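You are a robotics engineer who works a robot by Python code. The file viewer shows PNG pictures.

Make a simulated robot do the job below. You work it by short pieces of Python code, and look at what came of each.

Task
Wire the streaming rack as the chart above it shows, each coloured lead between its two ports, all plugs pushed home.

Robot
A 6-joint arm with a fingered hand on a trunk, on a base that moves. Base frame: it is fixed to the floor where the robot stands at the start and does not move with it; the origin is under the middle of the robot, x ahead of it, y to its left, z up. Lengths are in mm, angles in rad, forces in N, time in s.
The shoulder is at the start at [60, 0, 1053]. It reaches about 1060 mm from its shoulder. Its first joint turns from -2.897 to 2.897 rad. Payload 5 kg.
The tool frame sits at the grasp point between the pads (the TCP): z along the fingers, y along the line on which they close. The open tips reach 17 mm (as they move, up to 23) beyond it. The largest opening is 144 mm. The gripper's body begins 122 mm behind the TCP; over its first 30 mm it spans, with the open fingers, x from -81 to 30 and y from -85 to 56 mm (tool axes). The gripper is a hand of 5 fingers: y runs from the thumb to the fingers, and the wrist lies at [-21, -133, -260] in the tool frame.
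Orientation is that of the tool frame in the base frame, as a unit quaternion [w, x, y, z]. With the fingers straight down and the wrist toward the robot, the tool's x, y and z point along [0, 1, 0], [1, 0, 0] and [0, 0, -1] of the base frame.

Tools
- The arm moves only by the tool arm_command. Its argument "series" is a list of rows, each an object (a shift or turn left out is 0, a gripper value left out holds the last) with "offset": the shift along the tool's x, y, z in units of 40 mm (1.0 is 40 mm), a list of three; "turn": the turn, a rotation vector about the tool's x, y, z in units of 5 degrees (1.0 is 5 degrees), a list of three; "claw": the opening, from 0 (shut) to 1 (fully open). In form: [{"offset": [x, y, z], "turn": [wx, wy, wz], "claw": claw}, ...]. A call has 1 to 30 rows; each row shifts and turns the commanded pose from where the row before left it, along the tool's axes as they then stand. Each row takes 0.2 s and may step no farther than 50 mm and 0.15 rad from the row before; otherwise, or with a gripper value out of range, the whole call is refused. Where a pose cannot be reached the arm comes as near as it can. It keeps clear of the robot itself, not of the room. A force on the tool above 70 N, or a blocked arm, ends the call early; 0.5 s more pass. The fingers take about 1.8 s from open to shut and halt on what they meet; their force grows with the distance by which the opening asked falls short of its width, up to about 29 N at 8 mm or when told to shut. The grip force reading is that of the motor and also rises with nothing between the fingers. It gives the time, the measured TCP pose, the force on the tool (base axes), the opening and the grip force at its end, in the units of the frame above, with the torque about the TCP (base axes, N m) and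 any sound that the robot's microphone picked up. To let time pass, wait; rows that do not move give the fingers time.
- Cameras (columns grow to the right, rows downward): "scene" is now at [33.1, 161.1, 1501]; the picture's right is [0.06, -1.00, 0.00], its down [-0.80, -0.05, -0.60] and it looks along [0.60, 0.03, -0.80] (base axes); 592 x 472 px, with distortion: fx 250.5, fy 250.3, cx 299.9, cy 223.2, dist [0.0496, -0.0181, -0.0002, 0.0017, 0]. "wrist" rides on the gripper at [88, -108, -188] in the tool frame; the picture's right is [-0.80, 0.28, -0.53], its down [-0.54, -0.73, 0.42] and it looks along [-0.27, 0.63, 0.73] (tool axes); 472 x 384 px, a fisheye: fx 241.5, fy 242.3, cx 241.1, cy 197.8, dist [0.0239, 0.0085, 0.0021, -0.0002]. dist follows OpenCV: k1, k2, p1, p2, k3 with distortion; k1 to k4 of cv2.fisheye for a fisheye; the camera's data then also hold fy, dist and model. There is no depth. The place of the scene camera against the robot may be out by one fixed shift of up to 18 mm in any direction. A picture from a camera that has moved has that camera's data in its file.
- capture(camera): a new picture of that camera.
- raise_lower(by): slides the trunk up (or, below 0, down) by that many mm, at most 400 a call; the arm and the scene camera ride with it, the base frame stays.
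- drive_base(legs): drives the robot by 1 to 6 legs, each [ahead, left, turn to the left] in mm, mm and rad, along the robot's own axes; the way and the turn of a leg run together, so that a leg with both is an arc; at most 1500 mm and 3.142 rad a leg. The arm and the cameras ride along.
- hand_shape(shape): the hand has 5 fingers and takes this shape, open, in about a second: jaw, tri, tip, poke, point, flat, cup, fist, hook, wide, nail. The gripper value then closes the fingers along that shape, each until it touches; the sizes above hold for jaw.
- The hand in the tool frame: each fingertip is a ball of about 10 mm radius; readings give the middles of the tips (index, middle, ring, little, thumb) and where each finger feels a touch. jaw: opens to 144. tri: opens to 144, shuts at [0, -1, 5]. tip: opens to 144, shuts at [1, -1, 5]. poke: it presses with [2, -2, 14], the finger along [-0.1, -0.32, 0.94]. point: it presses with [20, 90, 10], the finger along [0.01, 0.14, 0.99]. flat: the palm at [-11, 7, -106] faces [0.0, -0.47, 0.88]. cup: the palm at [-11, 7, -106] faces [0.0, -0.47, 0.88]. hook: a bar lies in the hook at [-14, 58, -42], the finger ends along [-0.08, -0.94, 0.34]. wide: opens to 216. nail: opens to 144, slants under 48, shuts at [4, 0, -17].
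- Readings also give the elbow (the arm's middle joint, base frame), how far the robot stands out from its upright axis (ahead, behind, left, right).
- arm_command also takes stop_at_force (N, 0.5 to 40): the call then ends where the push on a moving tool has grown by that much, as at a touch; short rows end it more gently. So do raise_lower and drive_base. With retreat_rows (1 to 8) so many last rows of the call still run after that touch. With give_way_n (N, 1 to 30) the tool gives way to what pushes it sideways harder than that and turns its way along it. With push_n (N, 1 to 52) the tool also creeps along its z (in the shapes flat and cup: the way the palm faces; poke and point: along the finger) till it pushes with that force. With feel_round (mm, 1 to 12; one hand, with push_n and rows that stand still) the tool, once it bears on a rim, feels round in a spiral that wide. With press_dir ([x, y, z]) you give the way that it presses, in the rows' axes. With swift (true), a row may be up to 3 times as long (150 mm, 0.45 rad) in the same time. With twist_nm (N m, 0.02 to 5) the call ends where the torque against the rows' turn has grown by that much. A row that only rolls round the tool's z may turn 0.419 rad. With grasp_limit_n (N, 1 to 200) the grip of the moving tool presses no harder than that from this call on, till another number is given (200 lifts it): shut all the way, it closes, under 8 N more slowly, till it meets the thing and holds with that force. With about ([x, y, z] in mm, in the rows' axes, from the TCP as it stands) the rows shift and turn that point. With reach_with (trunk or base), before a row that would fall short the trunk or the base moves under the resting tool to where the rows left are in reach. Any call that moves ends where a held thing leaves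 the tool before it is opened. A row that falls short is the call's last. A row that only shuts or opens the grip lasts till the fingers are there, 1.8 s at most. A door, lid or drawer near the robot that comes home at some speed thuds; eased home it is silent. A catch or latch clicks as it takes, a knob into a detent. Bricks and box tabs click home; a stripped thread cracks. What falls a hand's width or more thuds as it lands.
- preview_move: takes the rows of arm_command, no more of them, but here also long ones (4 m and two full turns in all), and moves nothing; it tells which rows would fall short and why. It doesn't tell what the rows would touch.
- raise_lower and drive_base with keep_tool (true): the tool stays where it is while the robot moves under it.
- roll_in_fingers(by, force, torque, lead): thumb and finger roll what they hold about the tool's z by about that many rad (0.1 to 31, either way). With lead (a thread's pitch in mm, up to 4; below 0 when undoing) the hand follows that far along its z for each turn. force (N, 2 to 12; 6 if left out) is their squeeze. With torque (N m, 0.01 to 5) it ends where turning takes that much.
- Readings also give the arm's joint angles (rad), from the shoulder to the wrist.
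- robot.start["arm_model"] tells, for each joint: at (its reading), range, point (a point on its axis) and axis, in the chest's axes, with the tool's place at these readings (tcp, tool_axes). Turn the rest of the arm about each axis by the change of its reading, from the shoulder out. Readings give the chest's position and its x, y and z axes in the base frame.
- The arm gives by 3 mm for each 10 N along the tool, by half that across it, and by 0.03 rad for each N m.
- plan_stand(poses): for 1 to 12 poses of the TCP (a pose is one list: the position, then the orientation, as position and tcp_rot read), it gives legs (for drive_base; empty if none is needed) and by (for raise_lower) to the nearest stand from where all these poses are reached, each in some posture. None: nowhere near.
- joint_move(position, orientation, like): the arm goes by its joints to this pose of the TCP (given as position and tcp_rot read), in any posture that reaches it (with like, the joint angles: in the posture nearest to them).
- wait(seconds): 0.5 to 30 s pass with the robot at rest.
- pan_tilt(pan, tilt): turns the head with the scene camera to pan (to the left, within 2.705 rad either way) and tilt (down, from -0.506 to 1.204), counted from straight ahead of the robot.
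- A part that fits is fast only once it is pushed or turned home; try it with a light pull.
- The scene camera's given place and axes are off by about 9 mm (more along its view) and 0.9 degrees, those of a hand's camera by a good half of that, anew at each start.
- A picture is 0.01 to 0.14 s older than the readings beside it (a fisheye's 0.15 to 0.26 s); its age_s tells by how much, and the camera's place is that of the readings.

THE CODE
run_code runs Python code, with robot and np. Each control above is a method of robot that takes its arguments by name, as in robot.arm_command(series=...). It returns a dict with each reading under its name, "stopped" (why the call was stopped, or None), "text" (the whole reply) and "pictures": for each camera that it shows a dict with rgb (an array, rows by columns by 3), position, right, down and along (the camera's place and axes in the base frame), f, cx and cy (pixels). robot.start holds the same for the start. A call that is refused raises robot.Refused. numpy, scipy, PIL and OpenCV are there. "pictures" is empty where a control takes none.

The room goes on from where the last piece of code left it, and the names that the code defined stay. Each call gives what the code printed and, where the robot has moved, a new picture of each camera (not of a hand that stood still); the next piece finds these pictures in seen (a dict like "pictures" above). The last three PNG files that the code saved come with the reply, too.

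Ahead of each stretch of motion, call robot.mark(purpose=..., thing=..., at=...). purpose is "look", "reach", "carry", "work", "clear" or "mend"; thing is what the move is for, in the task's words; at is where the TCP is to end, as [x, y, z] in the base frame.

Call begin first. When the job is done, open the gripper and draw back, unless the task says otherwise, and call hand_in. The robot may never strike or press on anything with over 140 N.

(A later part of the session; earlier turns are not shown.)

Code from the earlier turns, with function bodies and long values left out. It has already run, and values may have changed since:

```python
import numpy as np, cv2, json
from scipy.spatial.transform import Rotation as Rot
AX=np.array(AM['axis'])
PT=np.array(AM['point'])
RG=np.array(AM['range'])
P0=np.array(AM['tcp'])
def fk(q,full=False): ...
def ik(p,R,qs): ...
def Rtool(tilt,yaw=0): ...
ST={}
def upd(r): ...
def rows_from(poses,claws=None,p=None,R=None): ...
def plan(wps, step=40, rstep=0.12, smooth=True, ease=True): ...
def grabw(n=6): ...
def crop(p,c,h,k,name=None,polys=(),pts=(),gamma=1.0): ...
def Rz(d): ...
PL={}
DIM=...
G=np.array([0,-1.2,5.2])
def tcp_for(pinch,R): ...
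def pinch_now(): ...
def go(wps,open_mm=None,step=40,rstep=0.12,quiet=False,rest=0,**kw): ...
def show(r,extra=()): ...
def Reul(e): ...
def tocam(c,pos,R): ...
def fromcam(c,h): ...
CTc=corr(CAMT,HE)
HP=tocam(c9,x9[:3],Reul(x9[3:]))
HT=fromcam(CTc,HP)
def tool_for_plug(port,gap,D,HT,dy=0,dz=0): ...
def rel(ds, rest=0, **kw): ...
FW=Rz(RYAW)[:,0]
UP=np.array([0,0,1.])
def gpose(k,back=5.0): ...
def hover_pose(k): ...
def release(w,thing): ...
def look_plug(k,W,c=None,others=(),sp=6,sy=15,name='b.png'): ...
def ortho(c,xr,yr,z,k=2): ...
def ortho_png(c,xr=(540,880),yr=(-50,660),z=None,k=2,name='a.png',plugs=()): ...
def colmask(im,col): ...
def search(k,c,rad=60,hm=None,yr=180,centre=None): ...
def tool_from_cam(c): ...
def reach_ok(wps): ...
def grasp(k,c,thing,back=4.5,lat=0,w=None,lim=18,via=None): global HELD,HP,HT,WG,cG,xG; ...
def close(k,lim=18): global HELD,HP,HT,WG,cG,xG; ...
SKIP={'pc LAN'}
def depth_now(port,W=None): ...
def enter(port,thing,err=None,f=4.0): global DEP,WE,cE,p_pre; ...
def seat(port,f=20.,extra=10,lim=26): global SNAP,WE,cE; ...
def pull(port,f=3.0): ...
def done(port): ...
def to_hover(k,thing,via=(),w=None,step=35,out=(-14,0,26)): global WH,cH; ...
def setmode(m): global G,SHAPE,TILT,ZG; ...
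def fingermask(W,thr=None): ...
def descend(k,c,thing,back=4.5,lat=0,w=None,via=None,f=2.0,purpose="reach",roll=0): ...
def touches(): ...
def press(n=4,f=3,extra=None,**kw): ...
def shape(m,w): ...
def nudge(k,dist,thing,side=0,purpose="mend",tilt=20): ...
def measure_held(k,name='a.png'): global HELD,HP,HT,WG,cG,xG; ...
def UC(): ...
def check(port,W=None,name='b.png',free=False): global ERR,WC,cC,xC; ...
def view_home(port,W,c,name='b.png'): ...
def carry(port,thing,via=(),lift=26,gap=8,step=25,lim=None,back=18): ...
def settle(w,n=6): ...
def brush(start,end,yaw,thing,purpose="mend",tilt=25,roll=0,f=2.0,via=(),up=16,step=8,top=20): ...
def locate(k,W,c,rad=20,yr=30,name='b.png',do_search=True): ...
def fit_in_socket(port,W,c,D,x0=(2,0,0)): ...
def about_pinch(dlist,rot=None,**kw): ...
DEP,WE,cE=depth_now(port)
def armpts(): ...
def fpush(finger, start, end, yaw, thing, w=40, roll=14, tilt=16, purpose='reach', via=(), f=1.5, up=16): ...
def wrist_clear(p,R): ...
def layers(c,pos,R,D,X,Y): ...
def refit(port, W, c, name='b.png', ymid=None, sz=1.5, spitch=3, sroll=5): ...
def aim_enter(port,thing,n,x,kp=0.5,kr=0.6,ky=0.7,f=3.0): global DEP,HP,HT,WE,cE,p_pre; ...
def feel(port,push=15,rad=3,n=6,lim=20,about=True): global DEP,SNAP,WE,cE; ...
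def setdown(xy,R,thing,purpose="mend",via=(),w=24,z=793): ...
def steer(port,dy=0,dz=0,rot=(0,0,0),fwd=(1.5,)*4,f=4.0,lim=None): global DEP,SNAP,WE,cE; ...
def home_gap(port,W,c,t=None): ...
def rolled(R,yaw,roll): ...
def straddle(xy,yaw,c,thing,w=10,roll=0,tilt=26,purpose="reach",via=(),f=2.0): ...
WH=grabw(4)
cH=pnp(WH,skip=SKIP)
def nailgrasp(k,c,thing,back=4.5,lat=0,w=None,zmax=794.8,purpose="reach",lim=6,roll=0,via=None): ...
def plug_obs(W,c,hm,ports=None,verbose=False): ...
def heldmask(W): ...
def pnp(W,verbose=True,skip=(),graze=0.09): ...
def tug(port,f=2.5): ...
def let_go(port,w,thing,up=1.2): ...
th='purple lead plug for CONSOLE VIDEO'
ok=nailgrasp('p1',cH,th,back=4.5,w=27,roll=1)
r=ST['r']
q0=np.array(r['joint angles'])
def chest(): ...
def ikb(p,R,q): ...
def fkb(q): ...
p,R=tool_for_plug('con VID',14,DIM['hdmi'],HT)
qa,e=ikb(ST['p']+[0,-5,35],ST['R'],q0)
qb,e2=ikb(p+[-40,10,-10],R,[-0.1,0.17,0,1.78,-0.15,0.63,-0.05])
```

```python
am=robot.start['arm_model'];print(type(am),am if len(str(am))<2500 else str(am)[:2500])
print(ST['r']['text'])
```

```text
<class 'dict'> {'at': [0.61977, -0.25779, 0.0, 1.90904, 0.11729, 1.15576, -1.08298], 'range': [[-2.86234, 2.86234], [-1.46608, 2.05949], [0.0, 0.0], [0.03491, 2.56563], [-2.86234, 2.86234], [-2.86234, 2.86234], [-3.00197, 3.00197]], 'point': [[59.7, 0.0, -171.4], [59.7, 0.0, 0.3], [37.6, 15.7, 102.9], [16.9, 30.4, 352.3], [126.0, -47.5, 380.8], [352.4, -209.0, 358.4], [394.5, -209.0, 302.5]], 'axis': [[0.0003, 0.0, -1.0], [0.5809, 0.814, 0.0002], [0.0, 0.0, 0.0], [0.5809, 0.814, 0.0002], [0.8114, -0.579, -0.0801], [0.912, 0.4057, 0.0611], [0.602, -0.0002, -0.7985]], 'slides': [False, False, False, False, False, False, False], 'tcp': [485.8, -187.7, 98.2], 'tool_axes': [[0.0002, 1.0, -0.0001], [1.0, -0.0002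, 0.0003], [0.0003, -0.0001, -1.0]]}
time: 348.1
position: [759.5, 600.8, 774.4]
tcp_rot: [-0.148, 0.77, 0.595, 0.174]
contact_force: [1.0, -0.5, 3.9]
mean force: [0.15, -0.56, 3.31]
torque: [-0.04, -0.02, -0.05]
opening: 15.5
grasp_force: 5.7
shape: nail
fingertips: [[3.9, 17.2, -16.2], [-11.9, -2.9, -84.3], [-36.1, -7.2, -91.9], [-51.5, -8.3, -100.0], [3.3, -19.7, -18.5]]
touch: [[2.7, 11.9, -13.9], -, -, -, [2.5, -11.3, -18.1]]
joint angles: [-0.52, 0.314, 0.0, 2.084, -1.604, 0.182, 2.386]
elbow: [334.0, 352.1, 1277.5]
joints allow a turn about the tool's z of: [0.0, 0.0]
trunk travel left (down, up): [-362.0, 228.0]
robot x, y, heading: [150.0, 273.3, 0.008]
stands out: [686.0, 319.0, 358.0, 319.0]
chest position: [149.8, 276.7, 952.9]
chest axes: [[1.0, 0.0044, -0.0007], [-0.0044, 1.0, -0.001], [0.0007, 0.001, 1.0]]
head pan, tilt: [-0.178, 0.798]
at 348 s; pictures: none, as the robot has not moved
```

```python
q0=np.array(am['at'])
qn=np.array(ST['r']['joint angles']);print(fkb(qn)[0].round(1),ST['p'])
def sols(p,R,n=60):
    out=[];rs=np.random.RandomState(0)
    for i in range(n):
        q=np.array([-.3,.4,0,1.8,*rs.uniform(-2.8,2.8,3)]);q,e=ikb(p,R,q)
        if e<.5 and not any(np.abs(q-o).max()<.02 for o in out): out.append(q)
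    return np.round(out,2)
print(sols(ST['p'],ST['R']));print(sols(ST['p']+[0,0,35],ST['R']));print(sols(p,R))
```

```text
[759.5 602.1 775. ] [759.5 600.8 774.4]
[[-0.33  0.53  0.    1.66  0.61  0.87 -1.76]
 [-0.33  0.53  0.    1.66 -2.07 -0.87  1.84]]
[[-0.33  0.48  0.    1.63  0.54  0.93 -1.7 ]
 [-0.33  0.48  0.    1.63 -2.11 -0.93  1.93]]
[[-0.31  0.22  0.    1.73 -0.51  0.69  0.39]]
at 348 s; pictures: none, as the robot has not moved
```

```python
print(ikb(ST['p'],ST['R'],qn))
def pathq(wps,step=15,q=None):
    q=np.array(ST['r']['joint angles']) if q is None else q
    for pp,RR in plan(wps,step,.08):
        q,e=ikb(pp,RR,q);print((pp+RR@G).round(),q.round(2),round(e,1))
Rm=Rot.from_rotvec(Rot.from_matrix(ST['R']@R.T).as_rotvec()*.35).as_matrix()@R
wps=[(ST['p']+[0,0,30],ST['R'].copy()),(p+[-62,40,-35],Rm),(p-FW*16+UP*2,R),(p,R)]
pathq(wps)
print(robot.preview_move(series=rows_from(plan(wps,30,.12)))['text'])
```

```text
(array([-0.32901628,  0.53012807,  0.        ,  1.65628094, -2.07196057, -0.87359594,  1.84257173]), np.float64(4.12297170192301e-13))
[758. 596. 799.] [-0.33  0.52  0.    1.65 -2.08 -0.89  1.86] 0.0
[758. 596. 813.] [-0.33  0.5   0.    1.64 -2.1  -0.91  1.9 ] 0.0
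[759. 592. 825.] [-0.33  0.47  0.    1.66 -2.11 -0.9   1.94] 0.0
[759. 582. 832.] [-0.32  0.43  0.    1.7  -2.13 -0.85  1.99] 0.0
[760. 573. 839.] [-0.31  0.4   0.    1.73 -2.16 -0.8   2.04] 0.0
[760. 564. 846.] [-0.3   0.36  0.    1.76 -2.2  -0.75  2.1 ] 0.0
[761. 554. 853.] [-0.3   0.33  0.    1.79 -2.24 -0.7   2.17] 0.0
[762. 545. 860.] [-0.3   0.29  0.    1.82 -2.29 -0.66  2.26] 0.0
[762. 536. 867.] [-0.29  0.26  0.    1.84 -2.35 -0.62  2.35] 0.0
[763. 527. 874.] [-0.29  0.23  0.    1.87 -2.43 -0.59  2.47] 0.0
[764. 517. 881.] [-0.29  0.2   0.    1.88 -2.51 -0.56  2.59] 0.0
[765. 508. 888.] [-0.29  0.18  0.    1.9  -2.61 -0.54  2.73] 0.0
[765. 499. 895.] [-0.29  0.15  0.    1.91 -2.72 -0.52  2.89] 0.0
[770. 491. 901.] [-0.29  0.14  0.    1.91 -2.79 -0.52  3.  ] 3.0
[777. 485. 908.] [-0.26  0.14  0.    1.91 -2.76 -0.5   3.  ] 12.6
[785. 478. 914.] [-0.24  0.13  0.    1.91 -2.74 -0.48  3.  ] 22.2
[793. 472. 920.] [-0.21  0.13  0.    1.92 -2.71 -0.46  3.  ] 31.8
[800. 465. 926.] [-0.19  0.13  0.    1.92 -2.68 -0.44  3.  ] 41.5
[808. 459. 933.] [-0.17  0.12  0.    1.93 -2.66 -0.41  3.  ] 51.2
[820. 457. 934.] [-0.16  0.14  0.    1.9  -2.65 -0.4   3.  ] 54.8
[827. 457. 933.] [-0.16  0.16  0.    1.88 -2.65 -0.41  3.  ] 54.7
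every row is in reach
fingertips at the last pose, as now bent (base frame): [[830.0, 441.0, 931.0], [785.0, 460.0, 985.0], [760.0, 464.0, 982.0], [743.0, 465.0, 982.0], [828.0, 478.0, 933.0]]
at 348 s; pictures: scene, wrist
```

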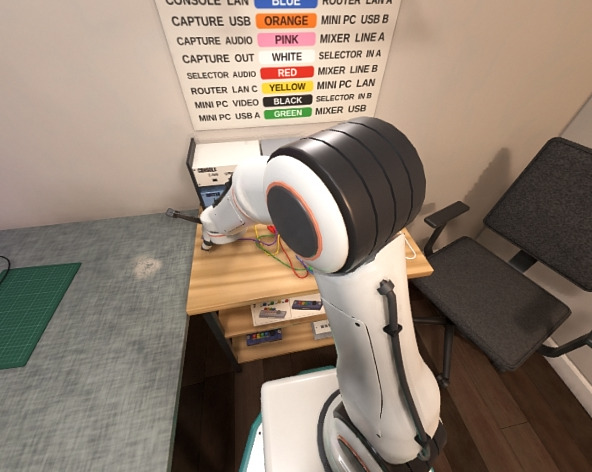

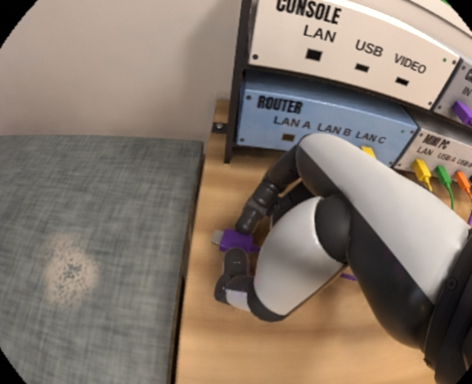

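```python
_reach_model=reach_ok
def reach_ok(wps):
    rows=rows_from(plan(wps,45,.14))
    if len(rows)>30: rows=rows_from(plan(wps,120,.35))
    t=robot.preview_move(series=rows)['text'].split('\n')
    ok=t[0].startswith('every row is in reach')
    if not ok: print(t[:-1])
    return ok
robot.mark(purpose="carry", thing=th, at=p.round().tolist())
wps=[(ST['p']+[0,0,30],ST['R'].copy()),(p+[-62,40,-35],Rm),(p-FW*16+UP*2.5,R)]
r=go(wps,step=28,rest=3,grasp_limit_n=12);print(r['joint angles']);touches()
check('con VID')
```

```text
t 352.2 pinch [813.7 458.4 936.3] tilt 26.1 yaw 0.3 roll -0.9 F [0.3, -0.9, 0.5] open 12.8 gf 11.7 tips [5.6, 16.1, -15.9] [3.4, -18.8, -17.7] stop None
    mean force: [0.36, 0.08, 0.02]
    touch: [[1.1, 8.6, -8.6], -, -, -, [0.2, -11.0, -10.9]]
[-0.578, 0.393, 0.0, 1.566, -1.251, 1.571, 2.107]
   index [815.8 449.7 927.5]
   thumb [813.9 469.2 929.4]
pnp n 11 shift px [0.29 0.6 ] d [-0.  -0.8 -1.1] [ 0.7 -0.5  0.1] rms 0.35
nose rigid [-28.    2.9   3. ] [ 0.4 -0.  -0.3]  refit [-27.3   4.2   2.6] [-0.4  0.2  1.6] rms 6.4
at 352 s; pictures: scene, wrist, b.png
```

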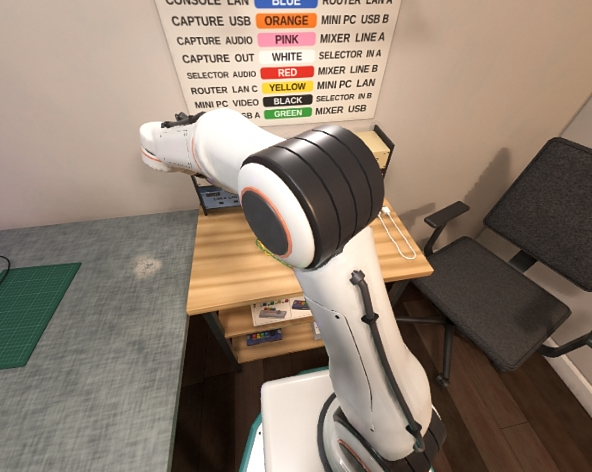

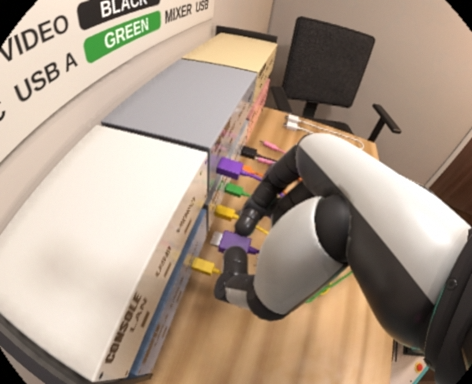

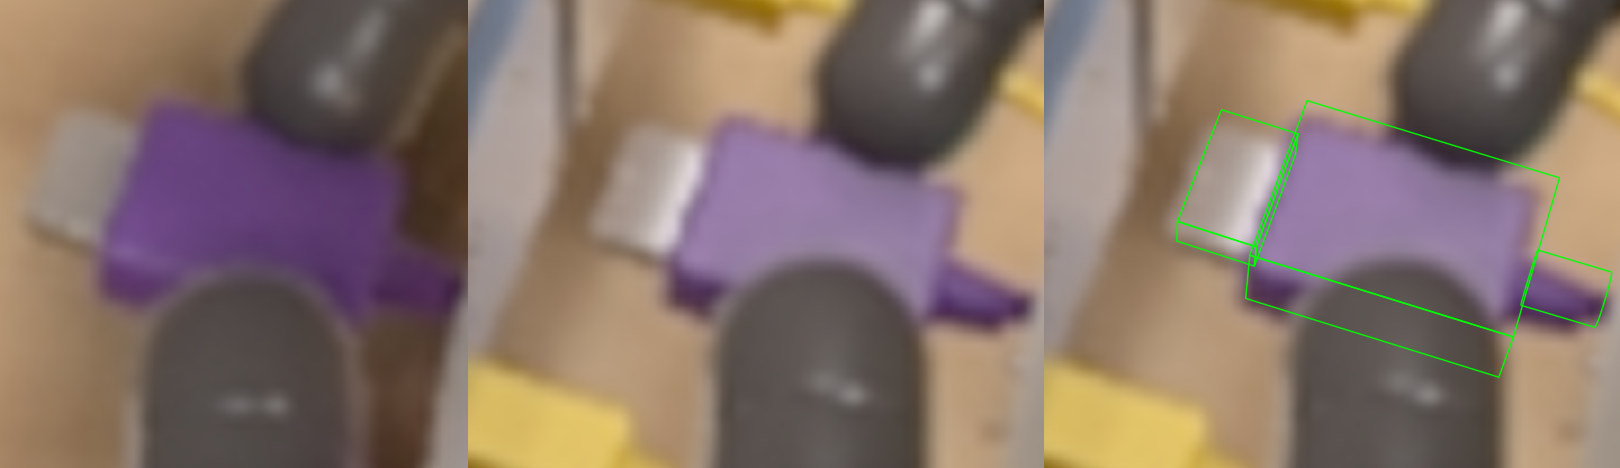

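```python
R0=np.array(am['tool_axes']).T
qn=np.array(ST['r']['joint angles']);print(np.degrees(Rot.from_matrix(fkb(qn)[1]@ST['R'].T).magnitude()),P0,am['tcp'])
def _mk():
    PTc,AXc,P0c,R0c,q0c=PT.copy(),AX.copy(),np.array(P0,float).copy(),R0.copy(),q0.copy()
    def fk(q,full=False):
        R=np.eye(3);t=np.zeros(3);pts=[]
        for i in range(7):
            pts.append(R@PTc[i]+t)
            if i==2: continue
            Ri=Rot.from_rotvec(AXc[i]/np.linalg.norm(AXc[i])*(q[i]-q0c[i])).as_matrix()
            t=R@(PTc[i]-Ri@PTc[i])+t;R=R@Ri
        return (R@P0c+t,R@R0c,np.array(pts)) if full else (R@P0c+t,R@R0c)
    return fk
fk=_mk()
_reach_prev=reach_ok
def reach_ok(wps):
    _reach_model(wps);return _reach_prev(wps)
WC=grabw(8);cC=pnp(WC,'v',skip=SKIP|{'con VID'})
n,x=refit('con VID',WC,cC,name='a.png',sz=4,spitch=2,sroll=3)
n2_,x2_=refit('con VID',WC,cC,name='b.png',sz=4,spitch=6,sroll=6)
```

```text
0.22458906436935455 [ 485.8 -187.7   98.2] [485.8, -187.7, 98.2]
   pc LAN [0.22 0.68] rms 6.8
   rt C [0.33 0.04] rms 5.0
   pc UB [-2.82 -1.73] rms 9.5
   pc UA [0.22 1.33] rms 6.7
   cap IN [0.26 1.2 ] rms 9.4
[('sel A', [0.1, -0.0], np.float64(0.12)), ('cap AUD', [-0.4, 1.6], np.float64(0.16)), ('led cap', [-1.0, 3.1], np.float64(0.15)), ('rt B', [0.4, 0.2], np.float64(0.19)), ('rt A', [0.6, -0.2], np.float64(0.2)), ('s con TR', [3.1, 0.5], np.float64(0.26)), ('led con', [0.3, 0.6], np.float64(0.27)), ('con USB', [0.6, 0.7], np.float64(0.27)), ('con LAN', [0.7, 0.4], np.float64(0.28)), ('pc LAN', [0.2, 0.7], None), ('rt C', [0.3, 0.0], None), ('pc UB', [-2.8, -1.7], None), ('pc UA', [0.2, 1.3], None), ('cap IN', [0.3, 1.2], None)]
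pnp n 11 shift px [0.29 0.6 ] d [-0.  -0.8 -1.1] [ 0.7 -0.5  0.1] rms 0.35
refit nose [-26.6   1.7  -2.8] ypr [0.1 0.6 2.2] centre shift [ 1.4 -1.1 -6. ] rms 5.9 lat 0.2
refit nose [-26.6   1.9  -2.3] ypr [0.4 1.4 2.7] centre shift [ 1.4 -1.  -5.8] rms 5.9 lat 0.1
at 352 s; pictures: a.png, b.png
```

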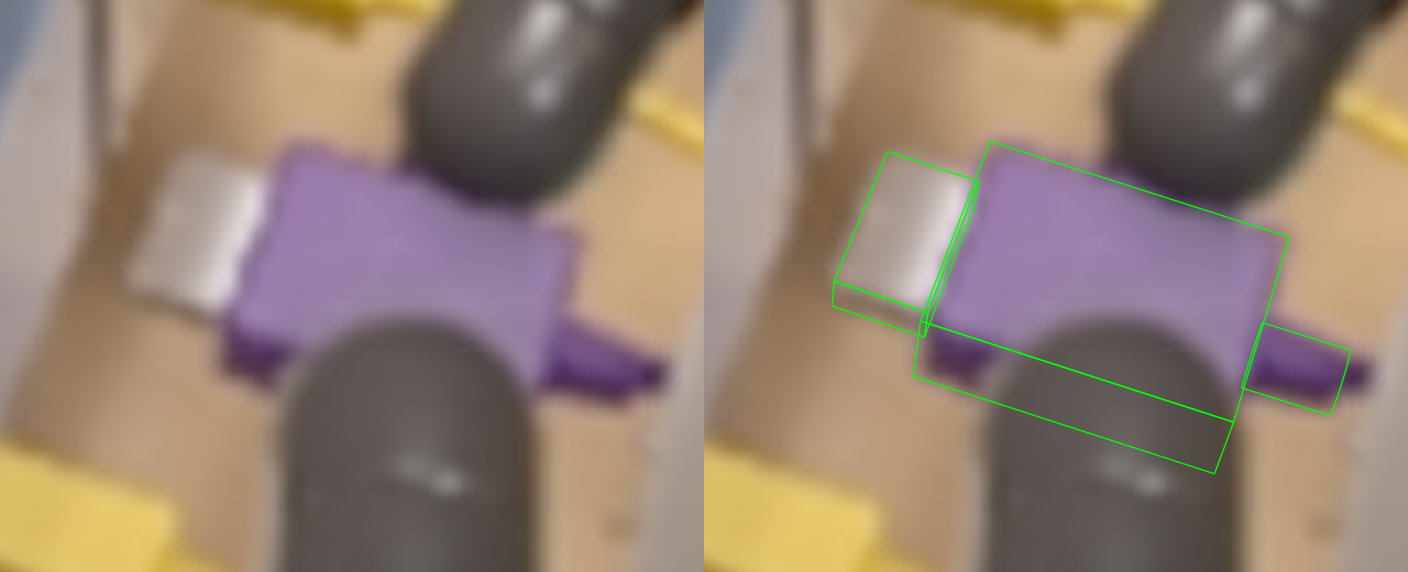

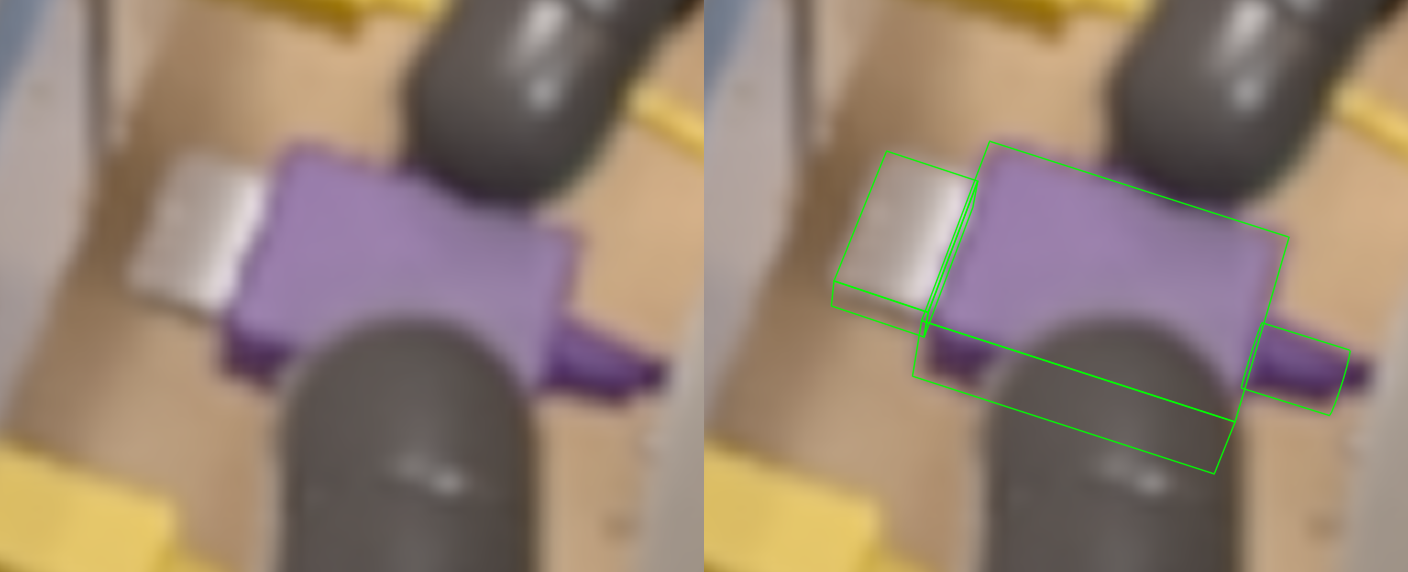

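```python
def adopt(c,x):
    global HP,HT
    HP=tocam(c,x[:3],Reul(x[3:]));HT=fromcam(CTc,HP)
xm=(x+x2_)/2;adopt(cC,xm);DEP,_,_=depth_now('con VID',WC);print(DEP.round(1))
robot.mark(purpose="work", thing='purple lead plug into CONSOLE VIDEO', at=(ST['p']+FW*35).round().tolist())
steer('con VID',dy=-DEP[1],dz=-DEP[2],rot=(0,-.5,-1.2),fwd=(4,5,5,4.5,3,1.5,0.01,0.01,0.01),f=5)
n,x=refit('con VID',WE,cE,name='a.png',sz=1.5,spitch=2,sroll=3)
```

```text
[-26.6   1.8  -2.5]
t 354.2 pinch [834.8 457.  938.2] tilt 25.7 yaw 0.2 roll 0.3 F [0.5, 0.0, -0.2] open 12.8 gf 12.0 tips [5.6, 16.1, -15.9] [3.4, -18.8, -17.7] stop None
    mean force: [-0.06, 0.25, -0.36]
    torque: [-0.01, -0.02, -0.02]
    touch: [[0.3, 9.0, -9.5], -, -, -, [0.2, -11.0, -11.5]]
nose [-3.5 -0.7  0.2] snap False
refit nose [-3.5 -0.4  0.8] ypr [0.7 1.5 2.4] centre shift [0.  0.1 0.2] rms 6.8 lat 0.2
at 354 s; pictures: scene, wrist, b.png, a.png
```

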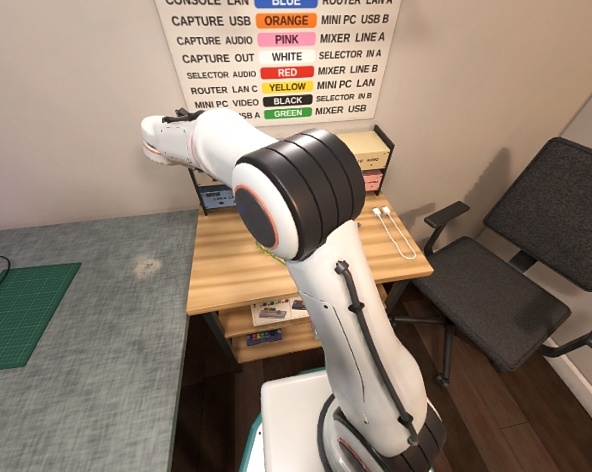

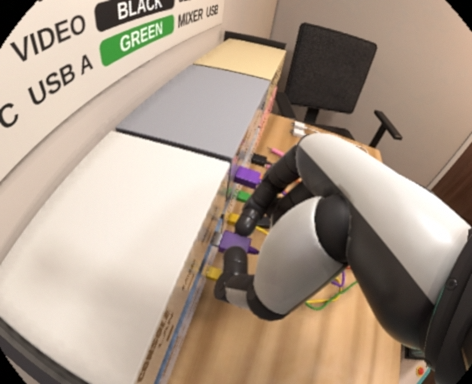

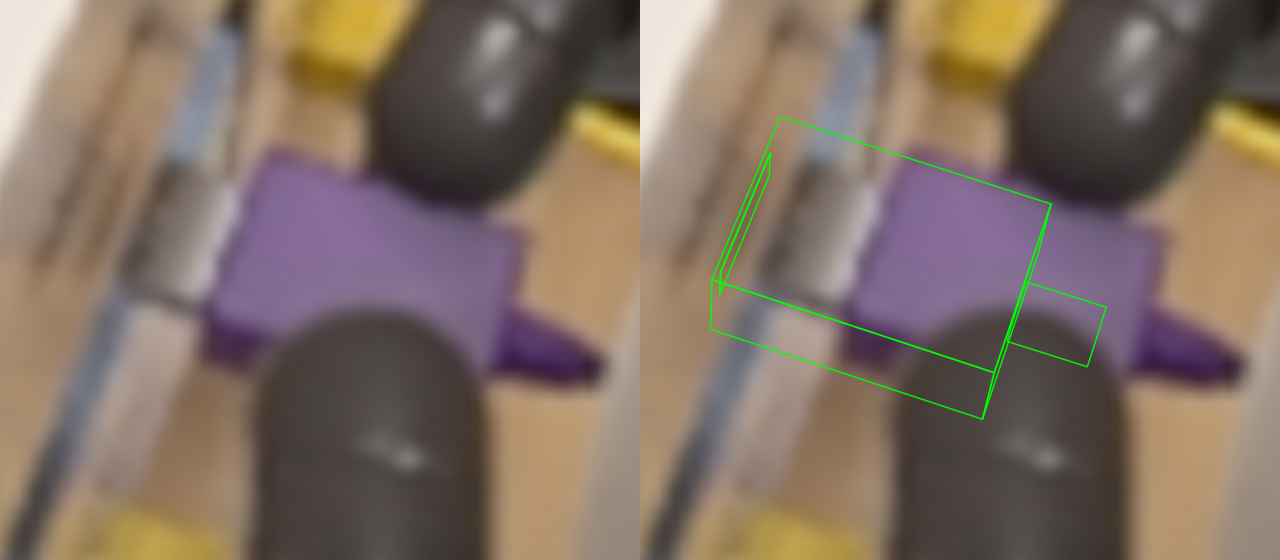

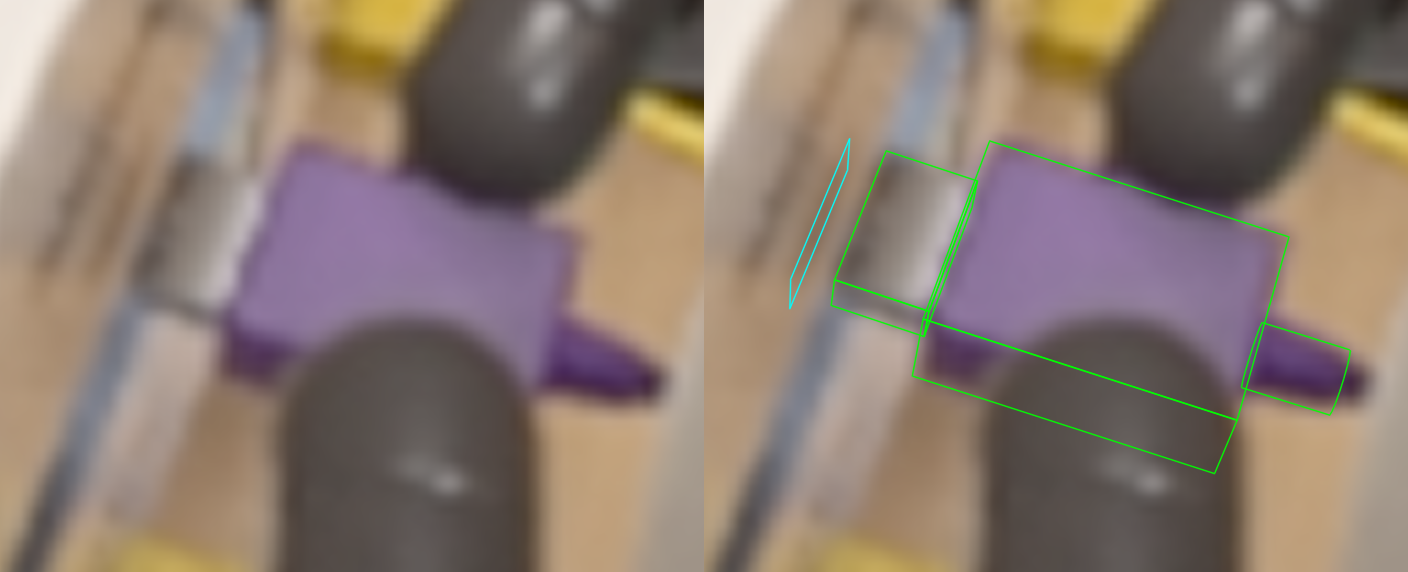

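```python
steer('con VID',dy=0.9,dz=-0.4,fwd=(1.0,)+(1.4,)*6,f=4.5,lim=14);touches()
```

```text
t 355.8 pinch [840.1 458.6 937.9] tilt 25.7 yaw 0.2 roll 0.3 F [-0.1, -0.8, 0.1] open 12.3 gf 13.8 tips [4.3, 15.6, -15.1] [2.7, -19.4, -18.3] stop stopped in row 6: the force on the tool changed by as much as was asked; the commanded pose now lies on the row's line, as far along as the tool got
    torque: [0.01, 0.02, -0.01]
    touch: [[-1.1, 9.2, -8.3], -, -, -, [-1.2, -12.0, -8.8]]
    stopped in row 6: the force on the tool changed by as much as was asked; the commanded pose now lies on the row's line, as far along as the tool got
nose [-0.5  0.  -1.4] snap False
   index [840.3 449.  928. ]
   thumb [840.  470.2 928.4]
at 356 s; pictures: scene, wrist, b.png
```

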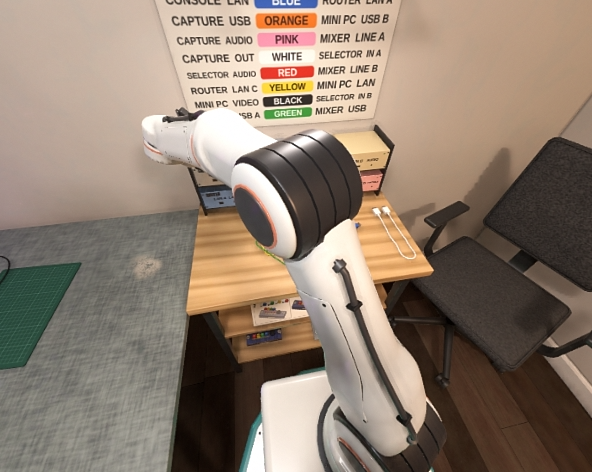

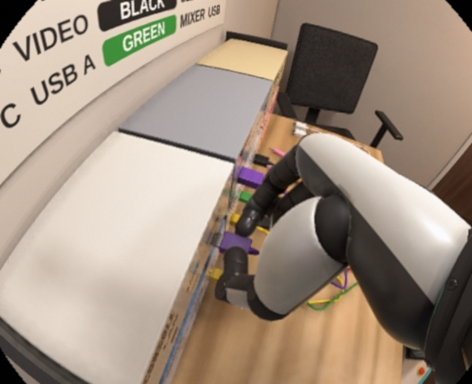

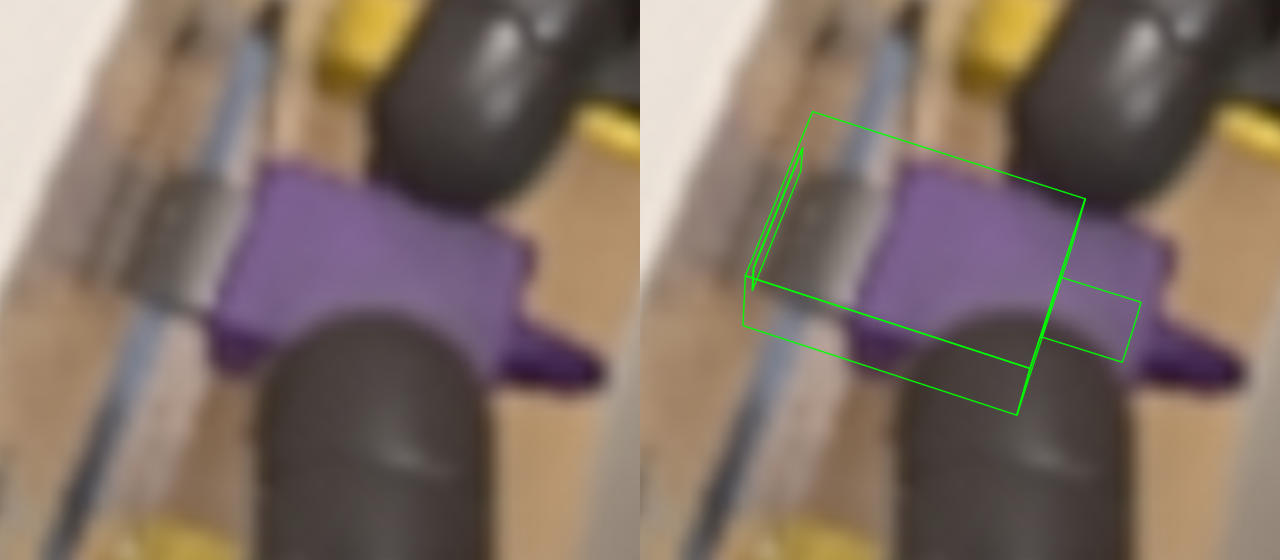

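```python
WC=grabw(10);cC=pnp(WC,'v',skip=SKIP|{'con VID'})
n,x=refit('con VID',WC,cC,name='a.png',sz=2,spitch=3,sroll=3)
n2_,x2_=refit('con VID',WC,cC,name='b.png',sz=3,spitch=8,sroll=6)
```

```text
pc UB [-4.21 -0.96] rms 5.0
   cap IN [1.15 1.67] rms 6.9
[('s cap BL', [0.3, 0.2], np.float64(0.11)), ('con LAN', [1.0, 1.7], np.float64(0.15)), ('cap IN', [1.2, 1.7], None)]
pnp: too few
refit nose [-1.4  0.6 -0.9] ypr [-0.2  0.8  2.3] centre shift [-1.   0.6  0.4] rms 7.7 lat 0.1
refit nose [-1.6  2.2  2.6] ypr [3.5 8.4 1.5] centre shift [-0.8  0.8  0.9] rms 7.8 lat 0.1
at 356 s; pictures: a.png, b.png
```

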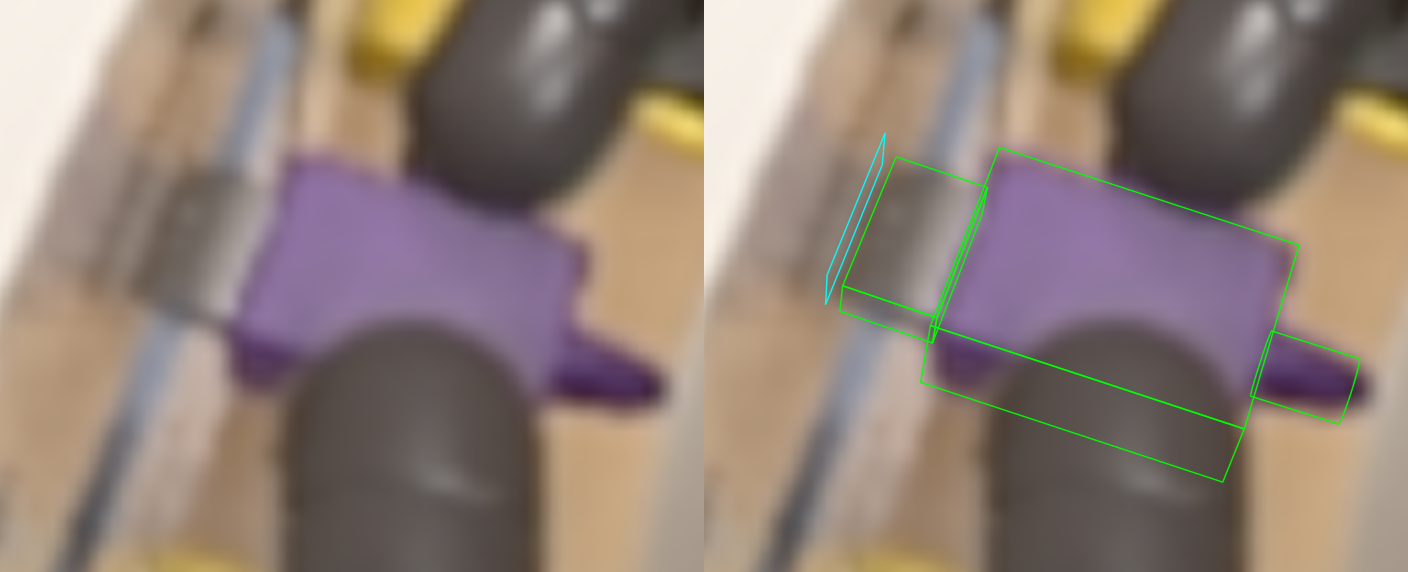

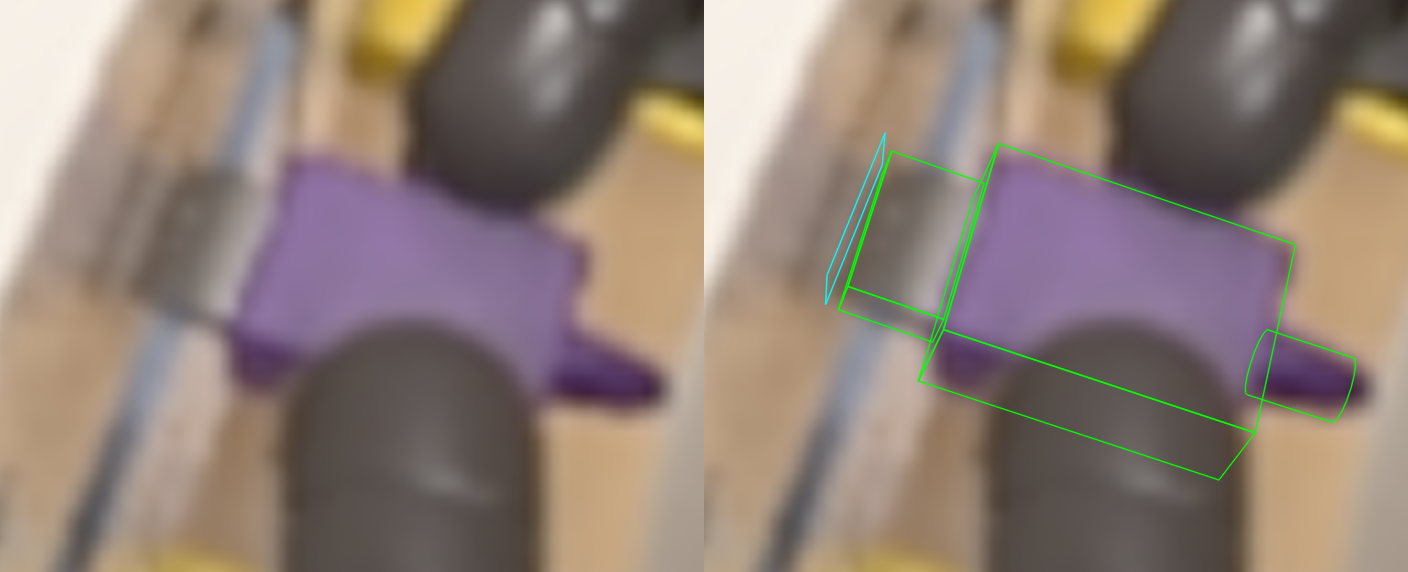

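```python
steer('con VID',dy=-0.5,dz=1.6,fwd=(-1.0,0.01,1.2,1.2,1.2,1.2,1.2,1.2),f=3.8,lim=9);touches()
```

```text
t 357.6 pinch [839.7 458.  939.1] tilt 25.7 yaw 0.2 roll 0.3 F [-0.2, -0.2, 0.6] open 12.2 gf 8.5 tips [4.3, 15.6, -15.1] [2.7, -19.4, -18.3] stop stopped in row 6: the force on the tool changed by as much as was asked; the commanded pose now lies on the row's line, as far along as the tool got
    torque: [0.0, -0.03, 0.02]
    touch: [[-1.5, 8.2, -7.6], -, -, -, [-1.8, -11.5, -8.2]]
    stopped in row 6: the force on the tool changed by as much as was asked; the commanded pose now lies on the row's line, as far along as the tool got
nose [ 0.8 -0.7  0.7] snap False
   index [839.9 449.4 928.4]
   thumb [839.3 469.1 928.8]
at 358 s; pictures: scene, wrist, b.png
```

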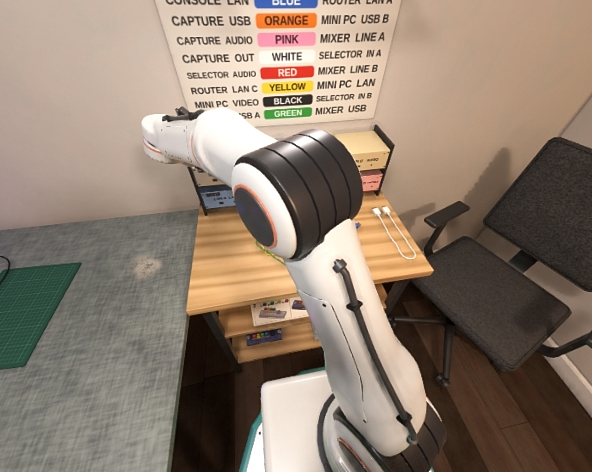

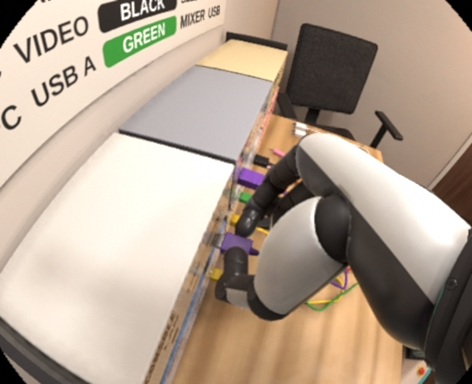

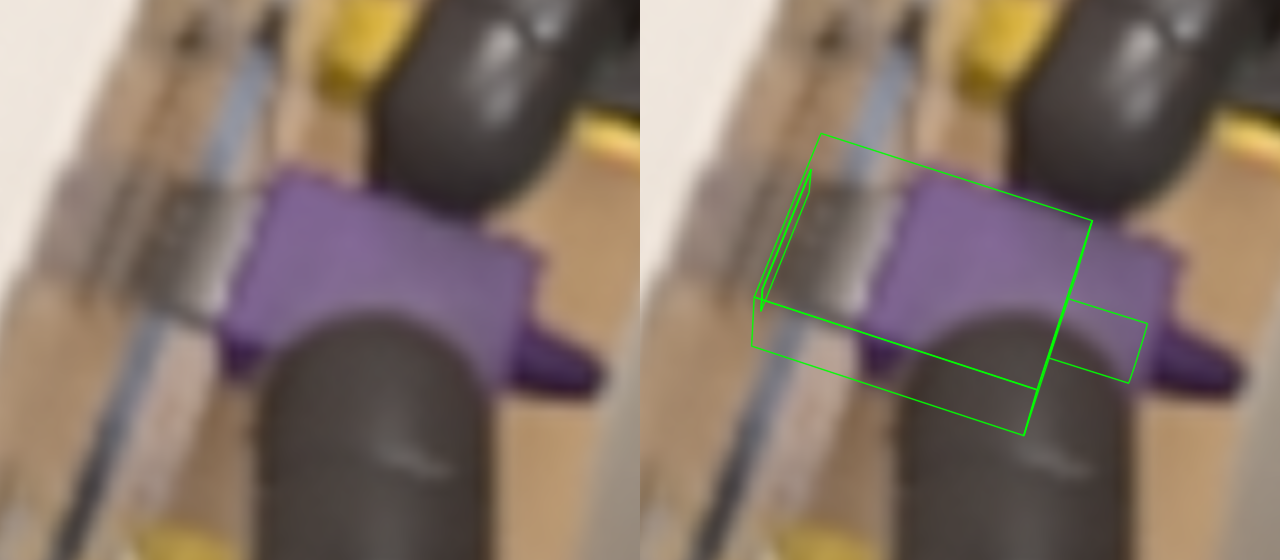

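```python
R=ST['R'].copy();e=np.array([785,512,799.5])
robot.mark(purpose="mend", thing='purple lead plug (slipping; set down to grip anew)', at=tcp_for(e,R).round().tolist())
wps=[(ST['p']+[-14,2,-8],R),(tcp_for([800,500,860],R),R),(tcp_for(e+[0,0,8],R),R)]
r=go(wps,step=14,rest=1,grasp_limit_n=7);touches()
W=grabw(3);crop(W,UC(),(60,55),7,'a.png',gamma=.7);
```

```text
t 360.5 pinch [786.  510.9 809.2] tilt 25.8 yaw 0.1 roll 0.2 F [-0.2, -0.6, 0.3] open 12.9 gf 6.2 tips [4.1, 15.4, -16.3] [3.7, -18.8, -16.9] stop None
    touch: [[-1.2, 8.9, -8.0], -, -, -, [-1.1, -11.3, -7.8]]
   index [786.3 501.6 799. ]
   thumb [786.4 521.8 798.8]
at 361 s; pictures: scene, wrist, a.png
```

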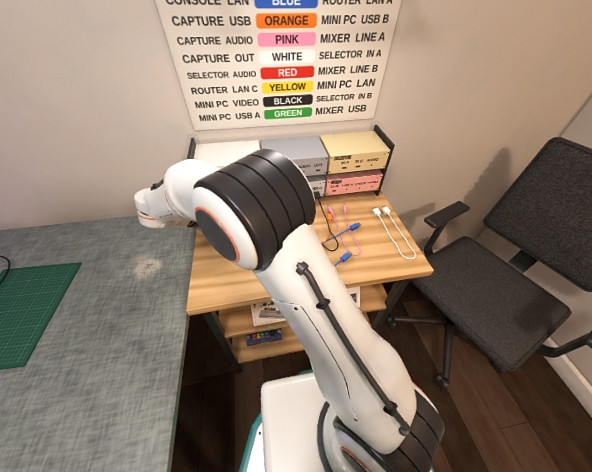

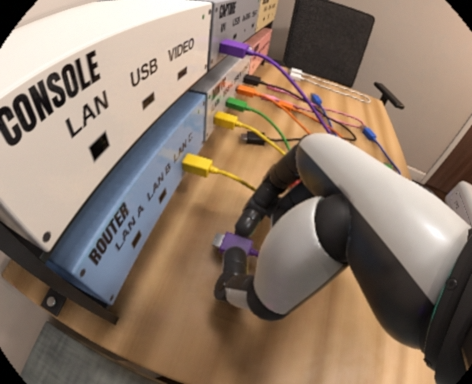

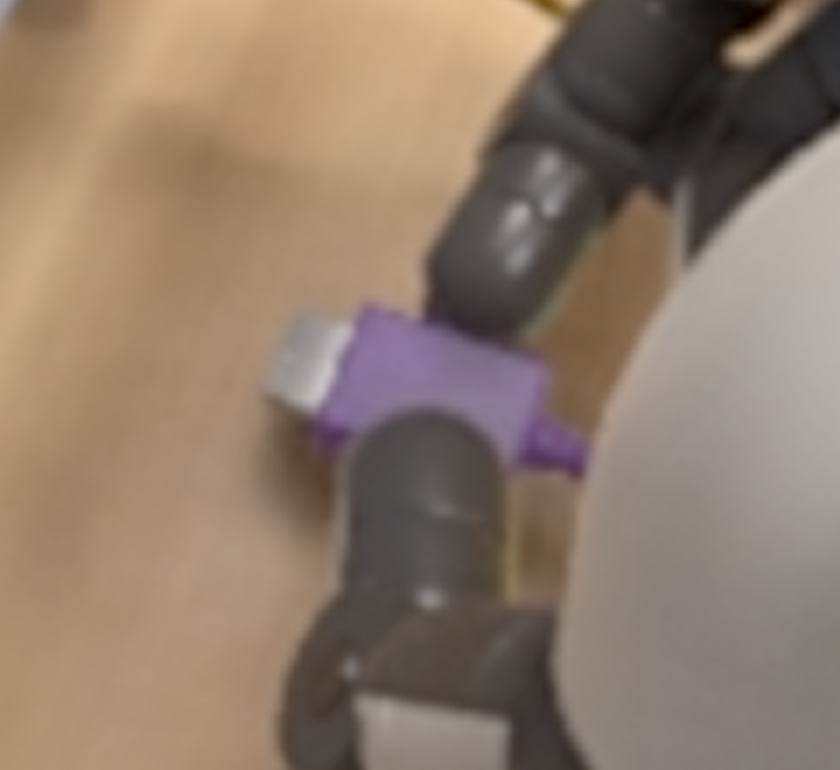

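```python
r=rel([[0,0,-3.5],[0,0,-3],[0,0,-2],[0,0,-2],[0,0,-2],[0,0,-2],[0,0,-2]],stop_at_force=2.6);touches()
r=upd(robot.arm_command(series=[{'claw':25/144}]))
r=rel([[-1,0,-3],[0,0,-2.5],[0,0,-2],[0,0,-2],[0,0,-2],[0,0,-2],[0,0,-2]],stop_at_force=2.8);touches()
W=grabw(4);c=pnp(W,skip=SKIP);PL['p1']['pos']=np.array([790,511,785.05]);PL['p1']['yaw']=1.;look_plug('p1',W,c,sp=3,sy=8)
print('pinch by cam',(tool_from_cam(c)[0]+tool_from_cam(c)[1]@G).round(1))
```

```text
t 362.1 pinch [786.2 510.7 797.9] tilt 25.8 yaw 0.2 roll 0.2 F [0.8, 0.6, 1.1] open 13.1 gf 6.7 tips [4.1, 15.4, -16.3] [4.7, -19.0, -17.7] stop stopped in row 6: the force on the tool changed by as much as was asked; the commanded pose now lies on the row's line, as far along as the tool got
    touch: [[0.1, 9.8, -8.8], -, -, -, [-0.6, -10.5, -9.4]]
    stopped in row 6: the force on the tool changed by as much as was asked; the commanded pose now lies on the row's line, as far along as the tool got
   index [787.3 500.6 789. ]
   thumb [786.3 520.9 789.2]
t 365.0 pinch [785.2 509.5 793. ] tilt 25.8 yaw 0.2 roll 0.3 F [0.2, -0.3, 1.0] open 25.0 gf 0.2 tips [2.9, 22.8, -16.0] [3.1, -24.5, -17.8] stop stopped in row 4: the force on the tool changed by as much as was asked; the commanded pose now lies on the row's line, as far along as the tool got
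    touch: [[-3.2, 16.9, -9.0], -, -, -, -]
    stopped in row 4: the force on the tool changed by as much as was asked; the commanded pose now lies on the row's line, as far along as the tool got
   index [783.3 492.2 782.9]
pnp n 5 shift px [-0.16  0.76] d [ 0.2 -1.1 -0.1] [-0.4 -0.6  0.2] rms 0.1
p1 [790.2 513.6 785.  -22.8] moved [  0.2   2.6  -0.  -23.8] rms 9.8
pinch by cam [784.3 510.9 792.5]
at 365 s; pictures: scene, wrist, b.png
```

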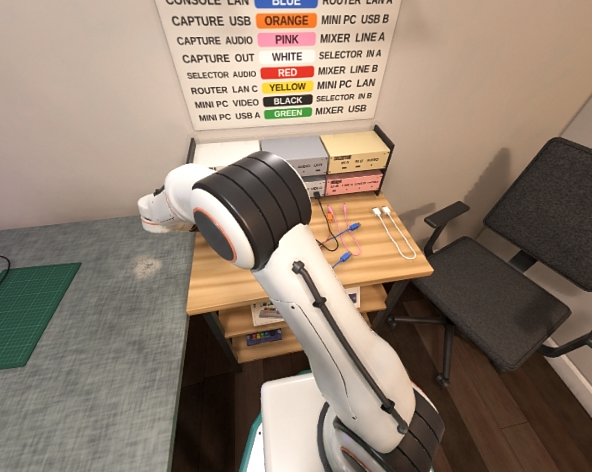

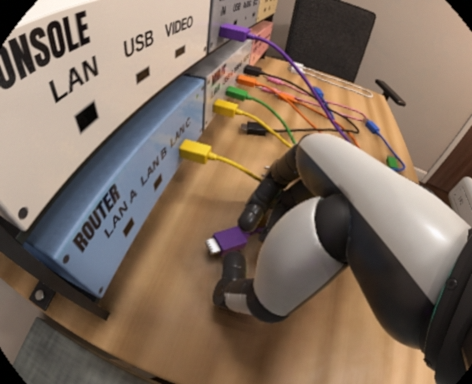

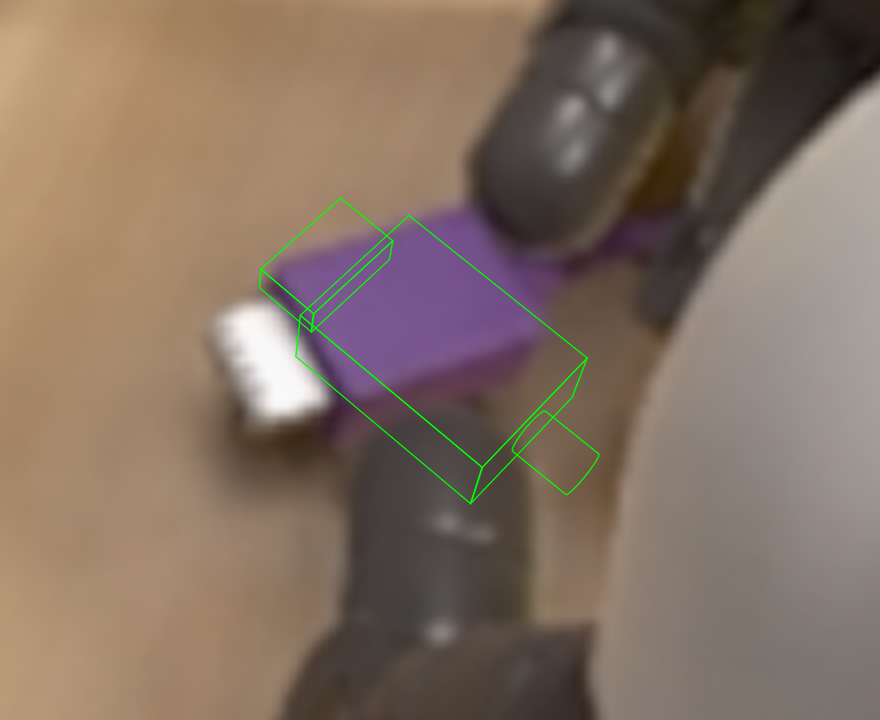

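```python
PL['p1']['pos']=np.array([790,508,785.05]);PL['p1']['yaw']=38.;locate('p1',W,c,rad=10,yr=20)
g,Rg=gpose('p1');print(g)
```

```text
search p1 score 0.74 [796. 508.  42.]
p1 [795.4 509.7 785.1  45.7] moved [-0.6  1.7  0.  -3.3] rms 6.4
[791.89860413 506.09073974 791.5       ]
at 365 s; pictures: b.png
```

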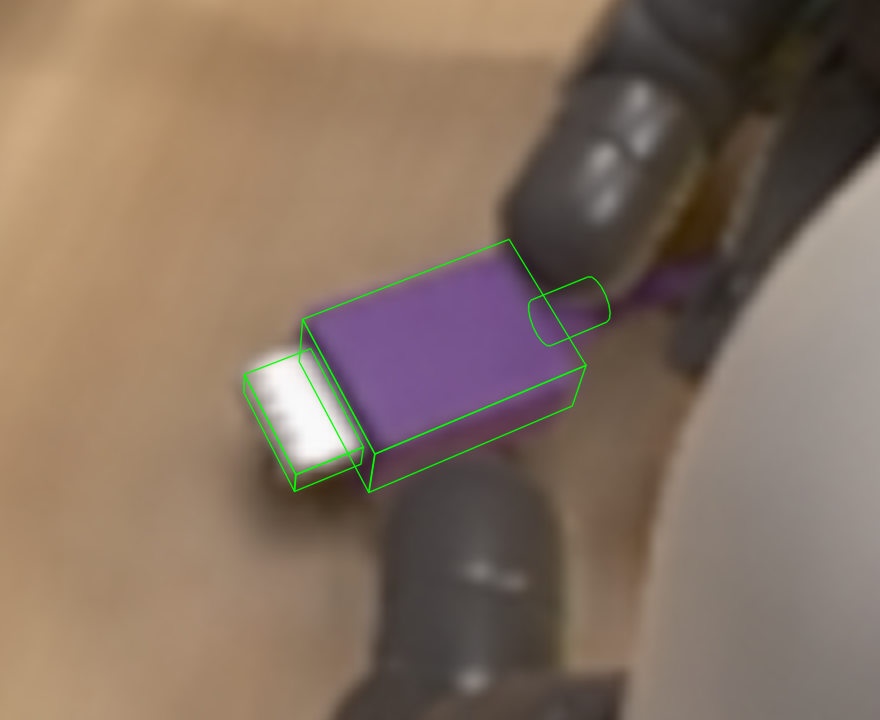

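```python
p0=pinch_now();R=ST['R'].copy();R1=Rtool(26,20)
e=p0+[-2,44,2.5];robot.mark(purpose="mend", thing='purple lead plug (shift clear of the yellow plug)', at=tcp_for(e,R1).round().tolist())
r=rel([[0,-1,2.5]]);
r=go([(tcp_for(e,R1),R1)],step=8,rstep=.07,stop_at_force=5);touches()
R2=Rtool(26,40);go([(tcp_for(e+[-2,-2,11],R1),R1),(tcp_for(e+[-12,-14,22],R2),R2)],step=14,rest=3,open_mm=27)
WH=grabw(4);cH=pnp(WH,skip=SKIP);PL['p1']['pos'][:2]=[795,550];PL['p1']['yaw']=45;locate('p1',WH,cH,rad=40,yr=60)
```

```text
t 365.6 pinch [784.4 508.4 794.5] tilt 25.8 yaw 0.1 roll 0.1 F [-0.5, 0.7, 0.5] open 25.8 gf 0.1 tips [2.9, 22.8, -16.0] [3.1, -24.5, -17.8] stop None
t 368.2 pinch [783.4 555.1 796.5] tilt 25.8 yaw 20.1 roll -0.0 F [0.0, -0.8, 0.5] open 25.6 gf 0.1 tips [2.9, 22.8, -16.0] [2.6, -22.4, -17.9] stop None
t 369.9 pinch [771.2 539.6 817.3] tilt 26.0 yaw 39.9 roll 0.2 F [0.3, -0.7, -0.4] open 26.7 gf 0.0 tips [2.8, 24.1, -15.8] [2.9, -25.1, -17.9] stop None
    mean force: [0.16, -0.02, -0.22]
pnp n 10 shift px [-0.39 -0.98] d [ 1.1 -0.5  0.8] [-1.9 -3.7  4. ] rms 0.04
search p1 score 0.80 [795. 559.  61.]
p1 [794.7 558.7 785.   63.4] moved [-0.3 -0.3 -0.   2.4] rms 4.1
at 370 s; pictures: scene, wrist, b.png
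```

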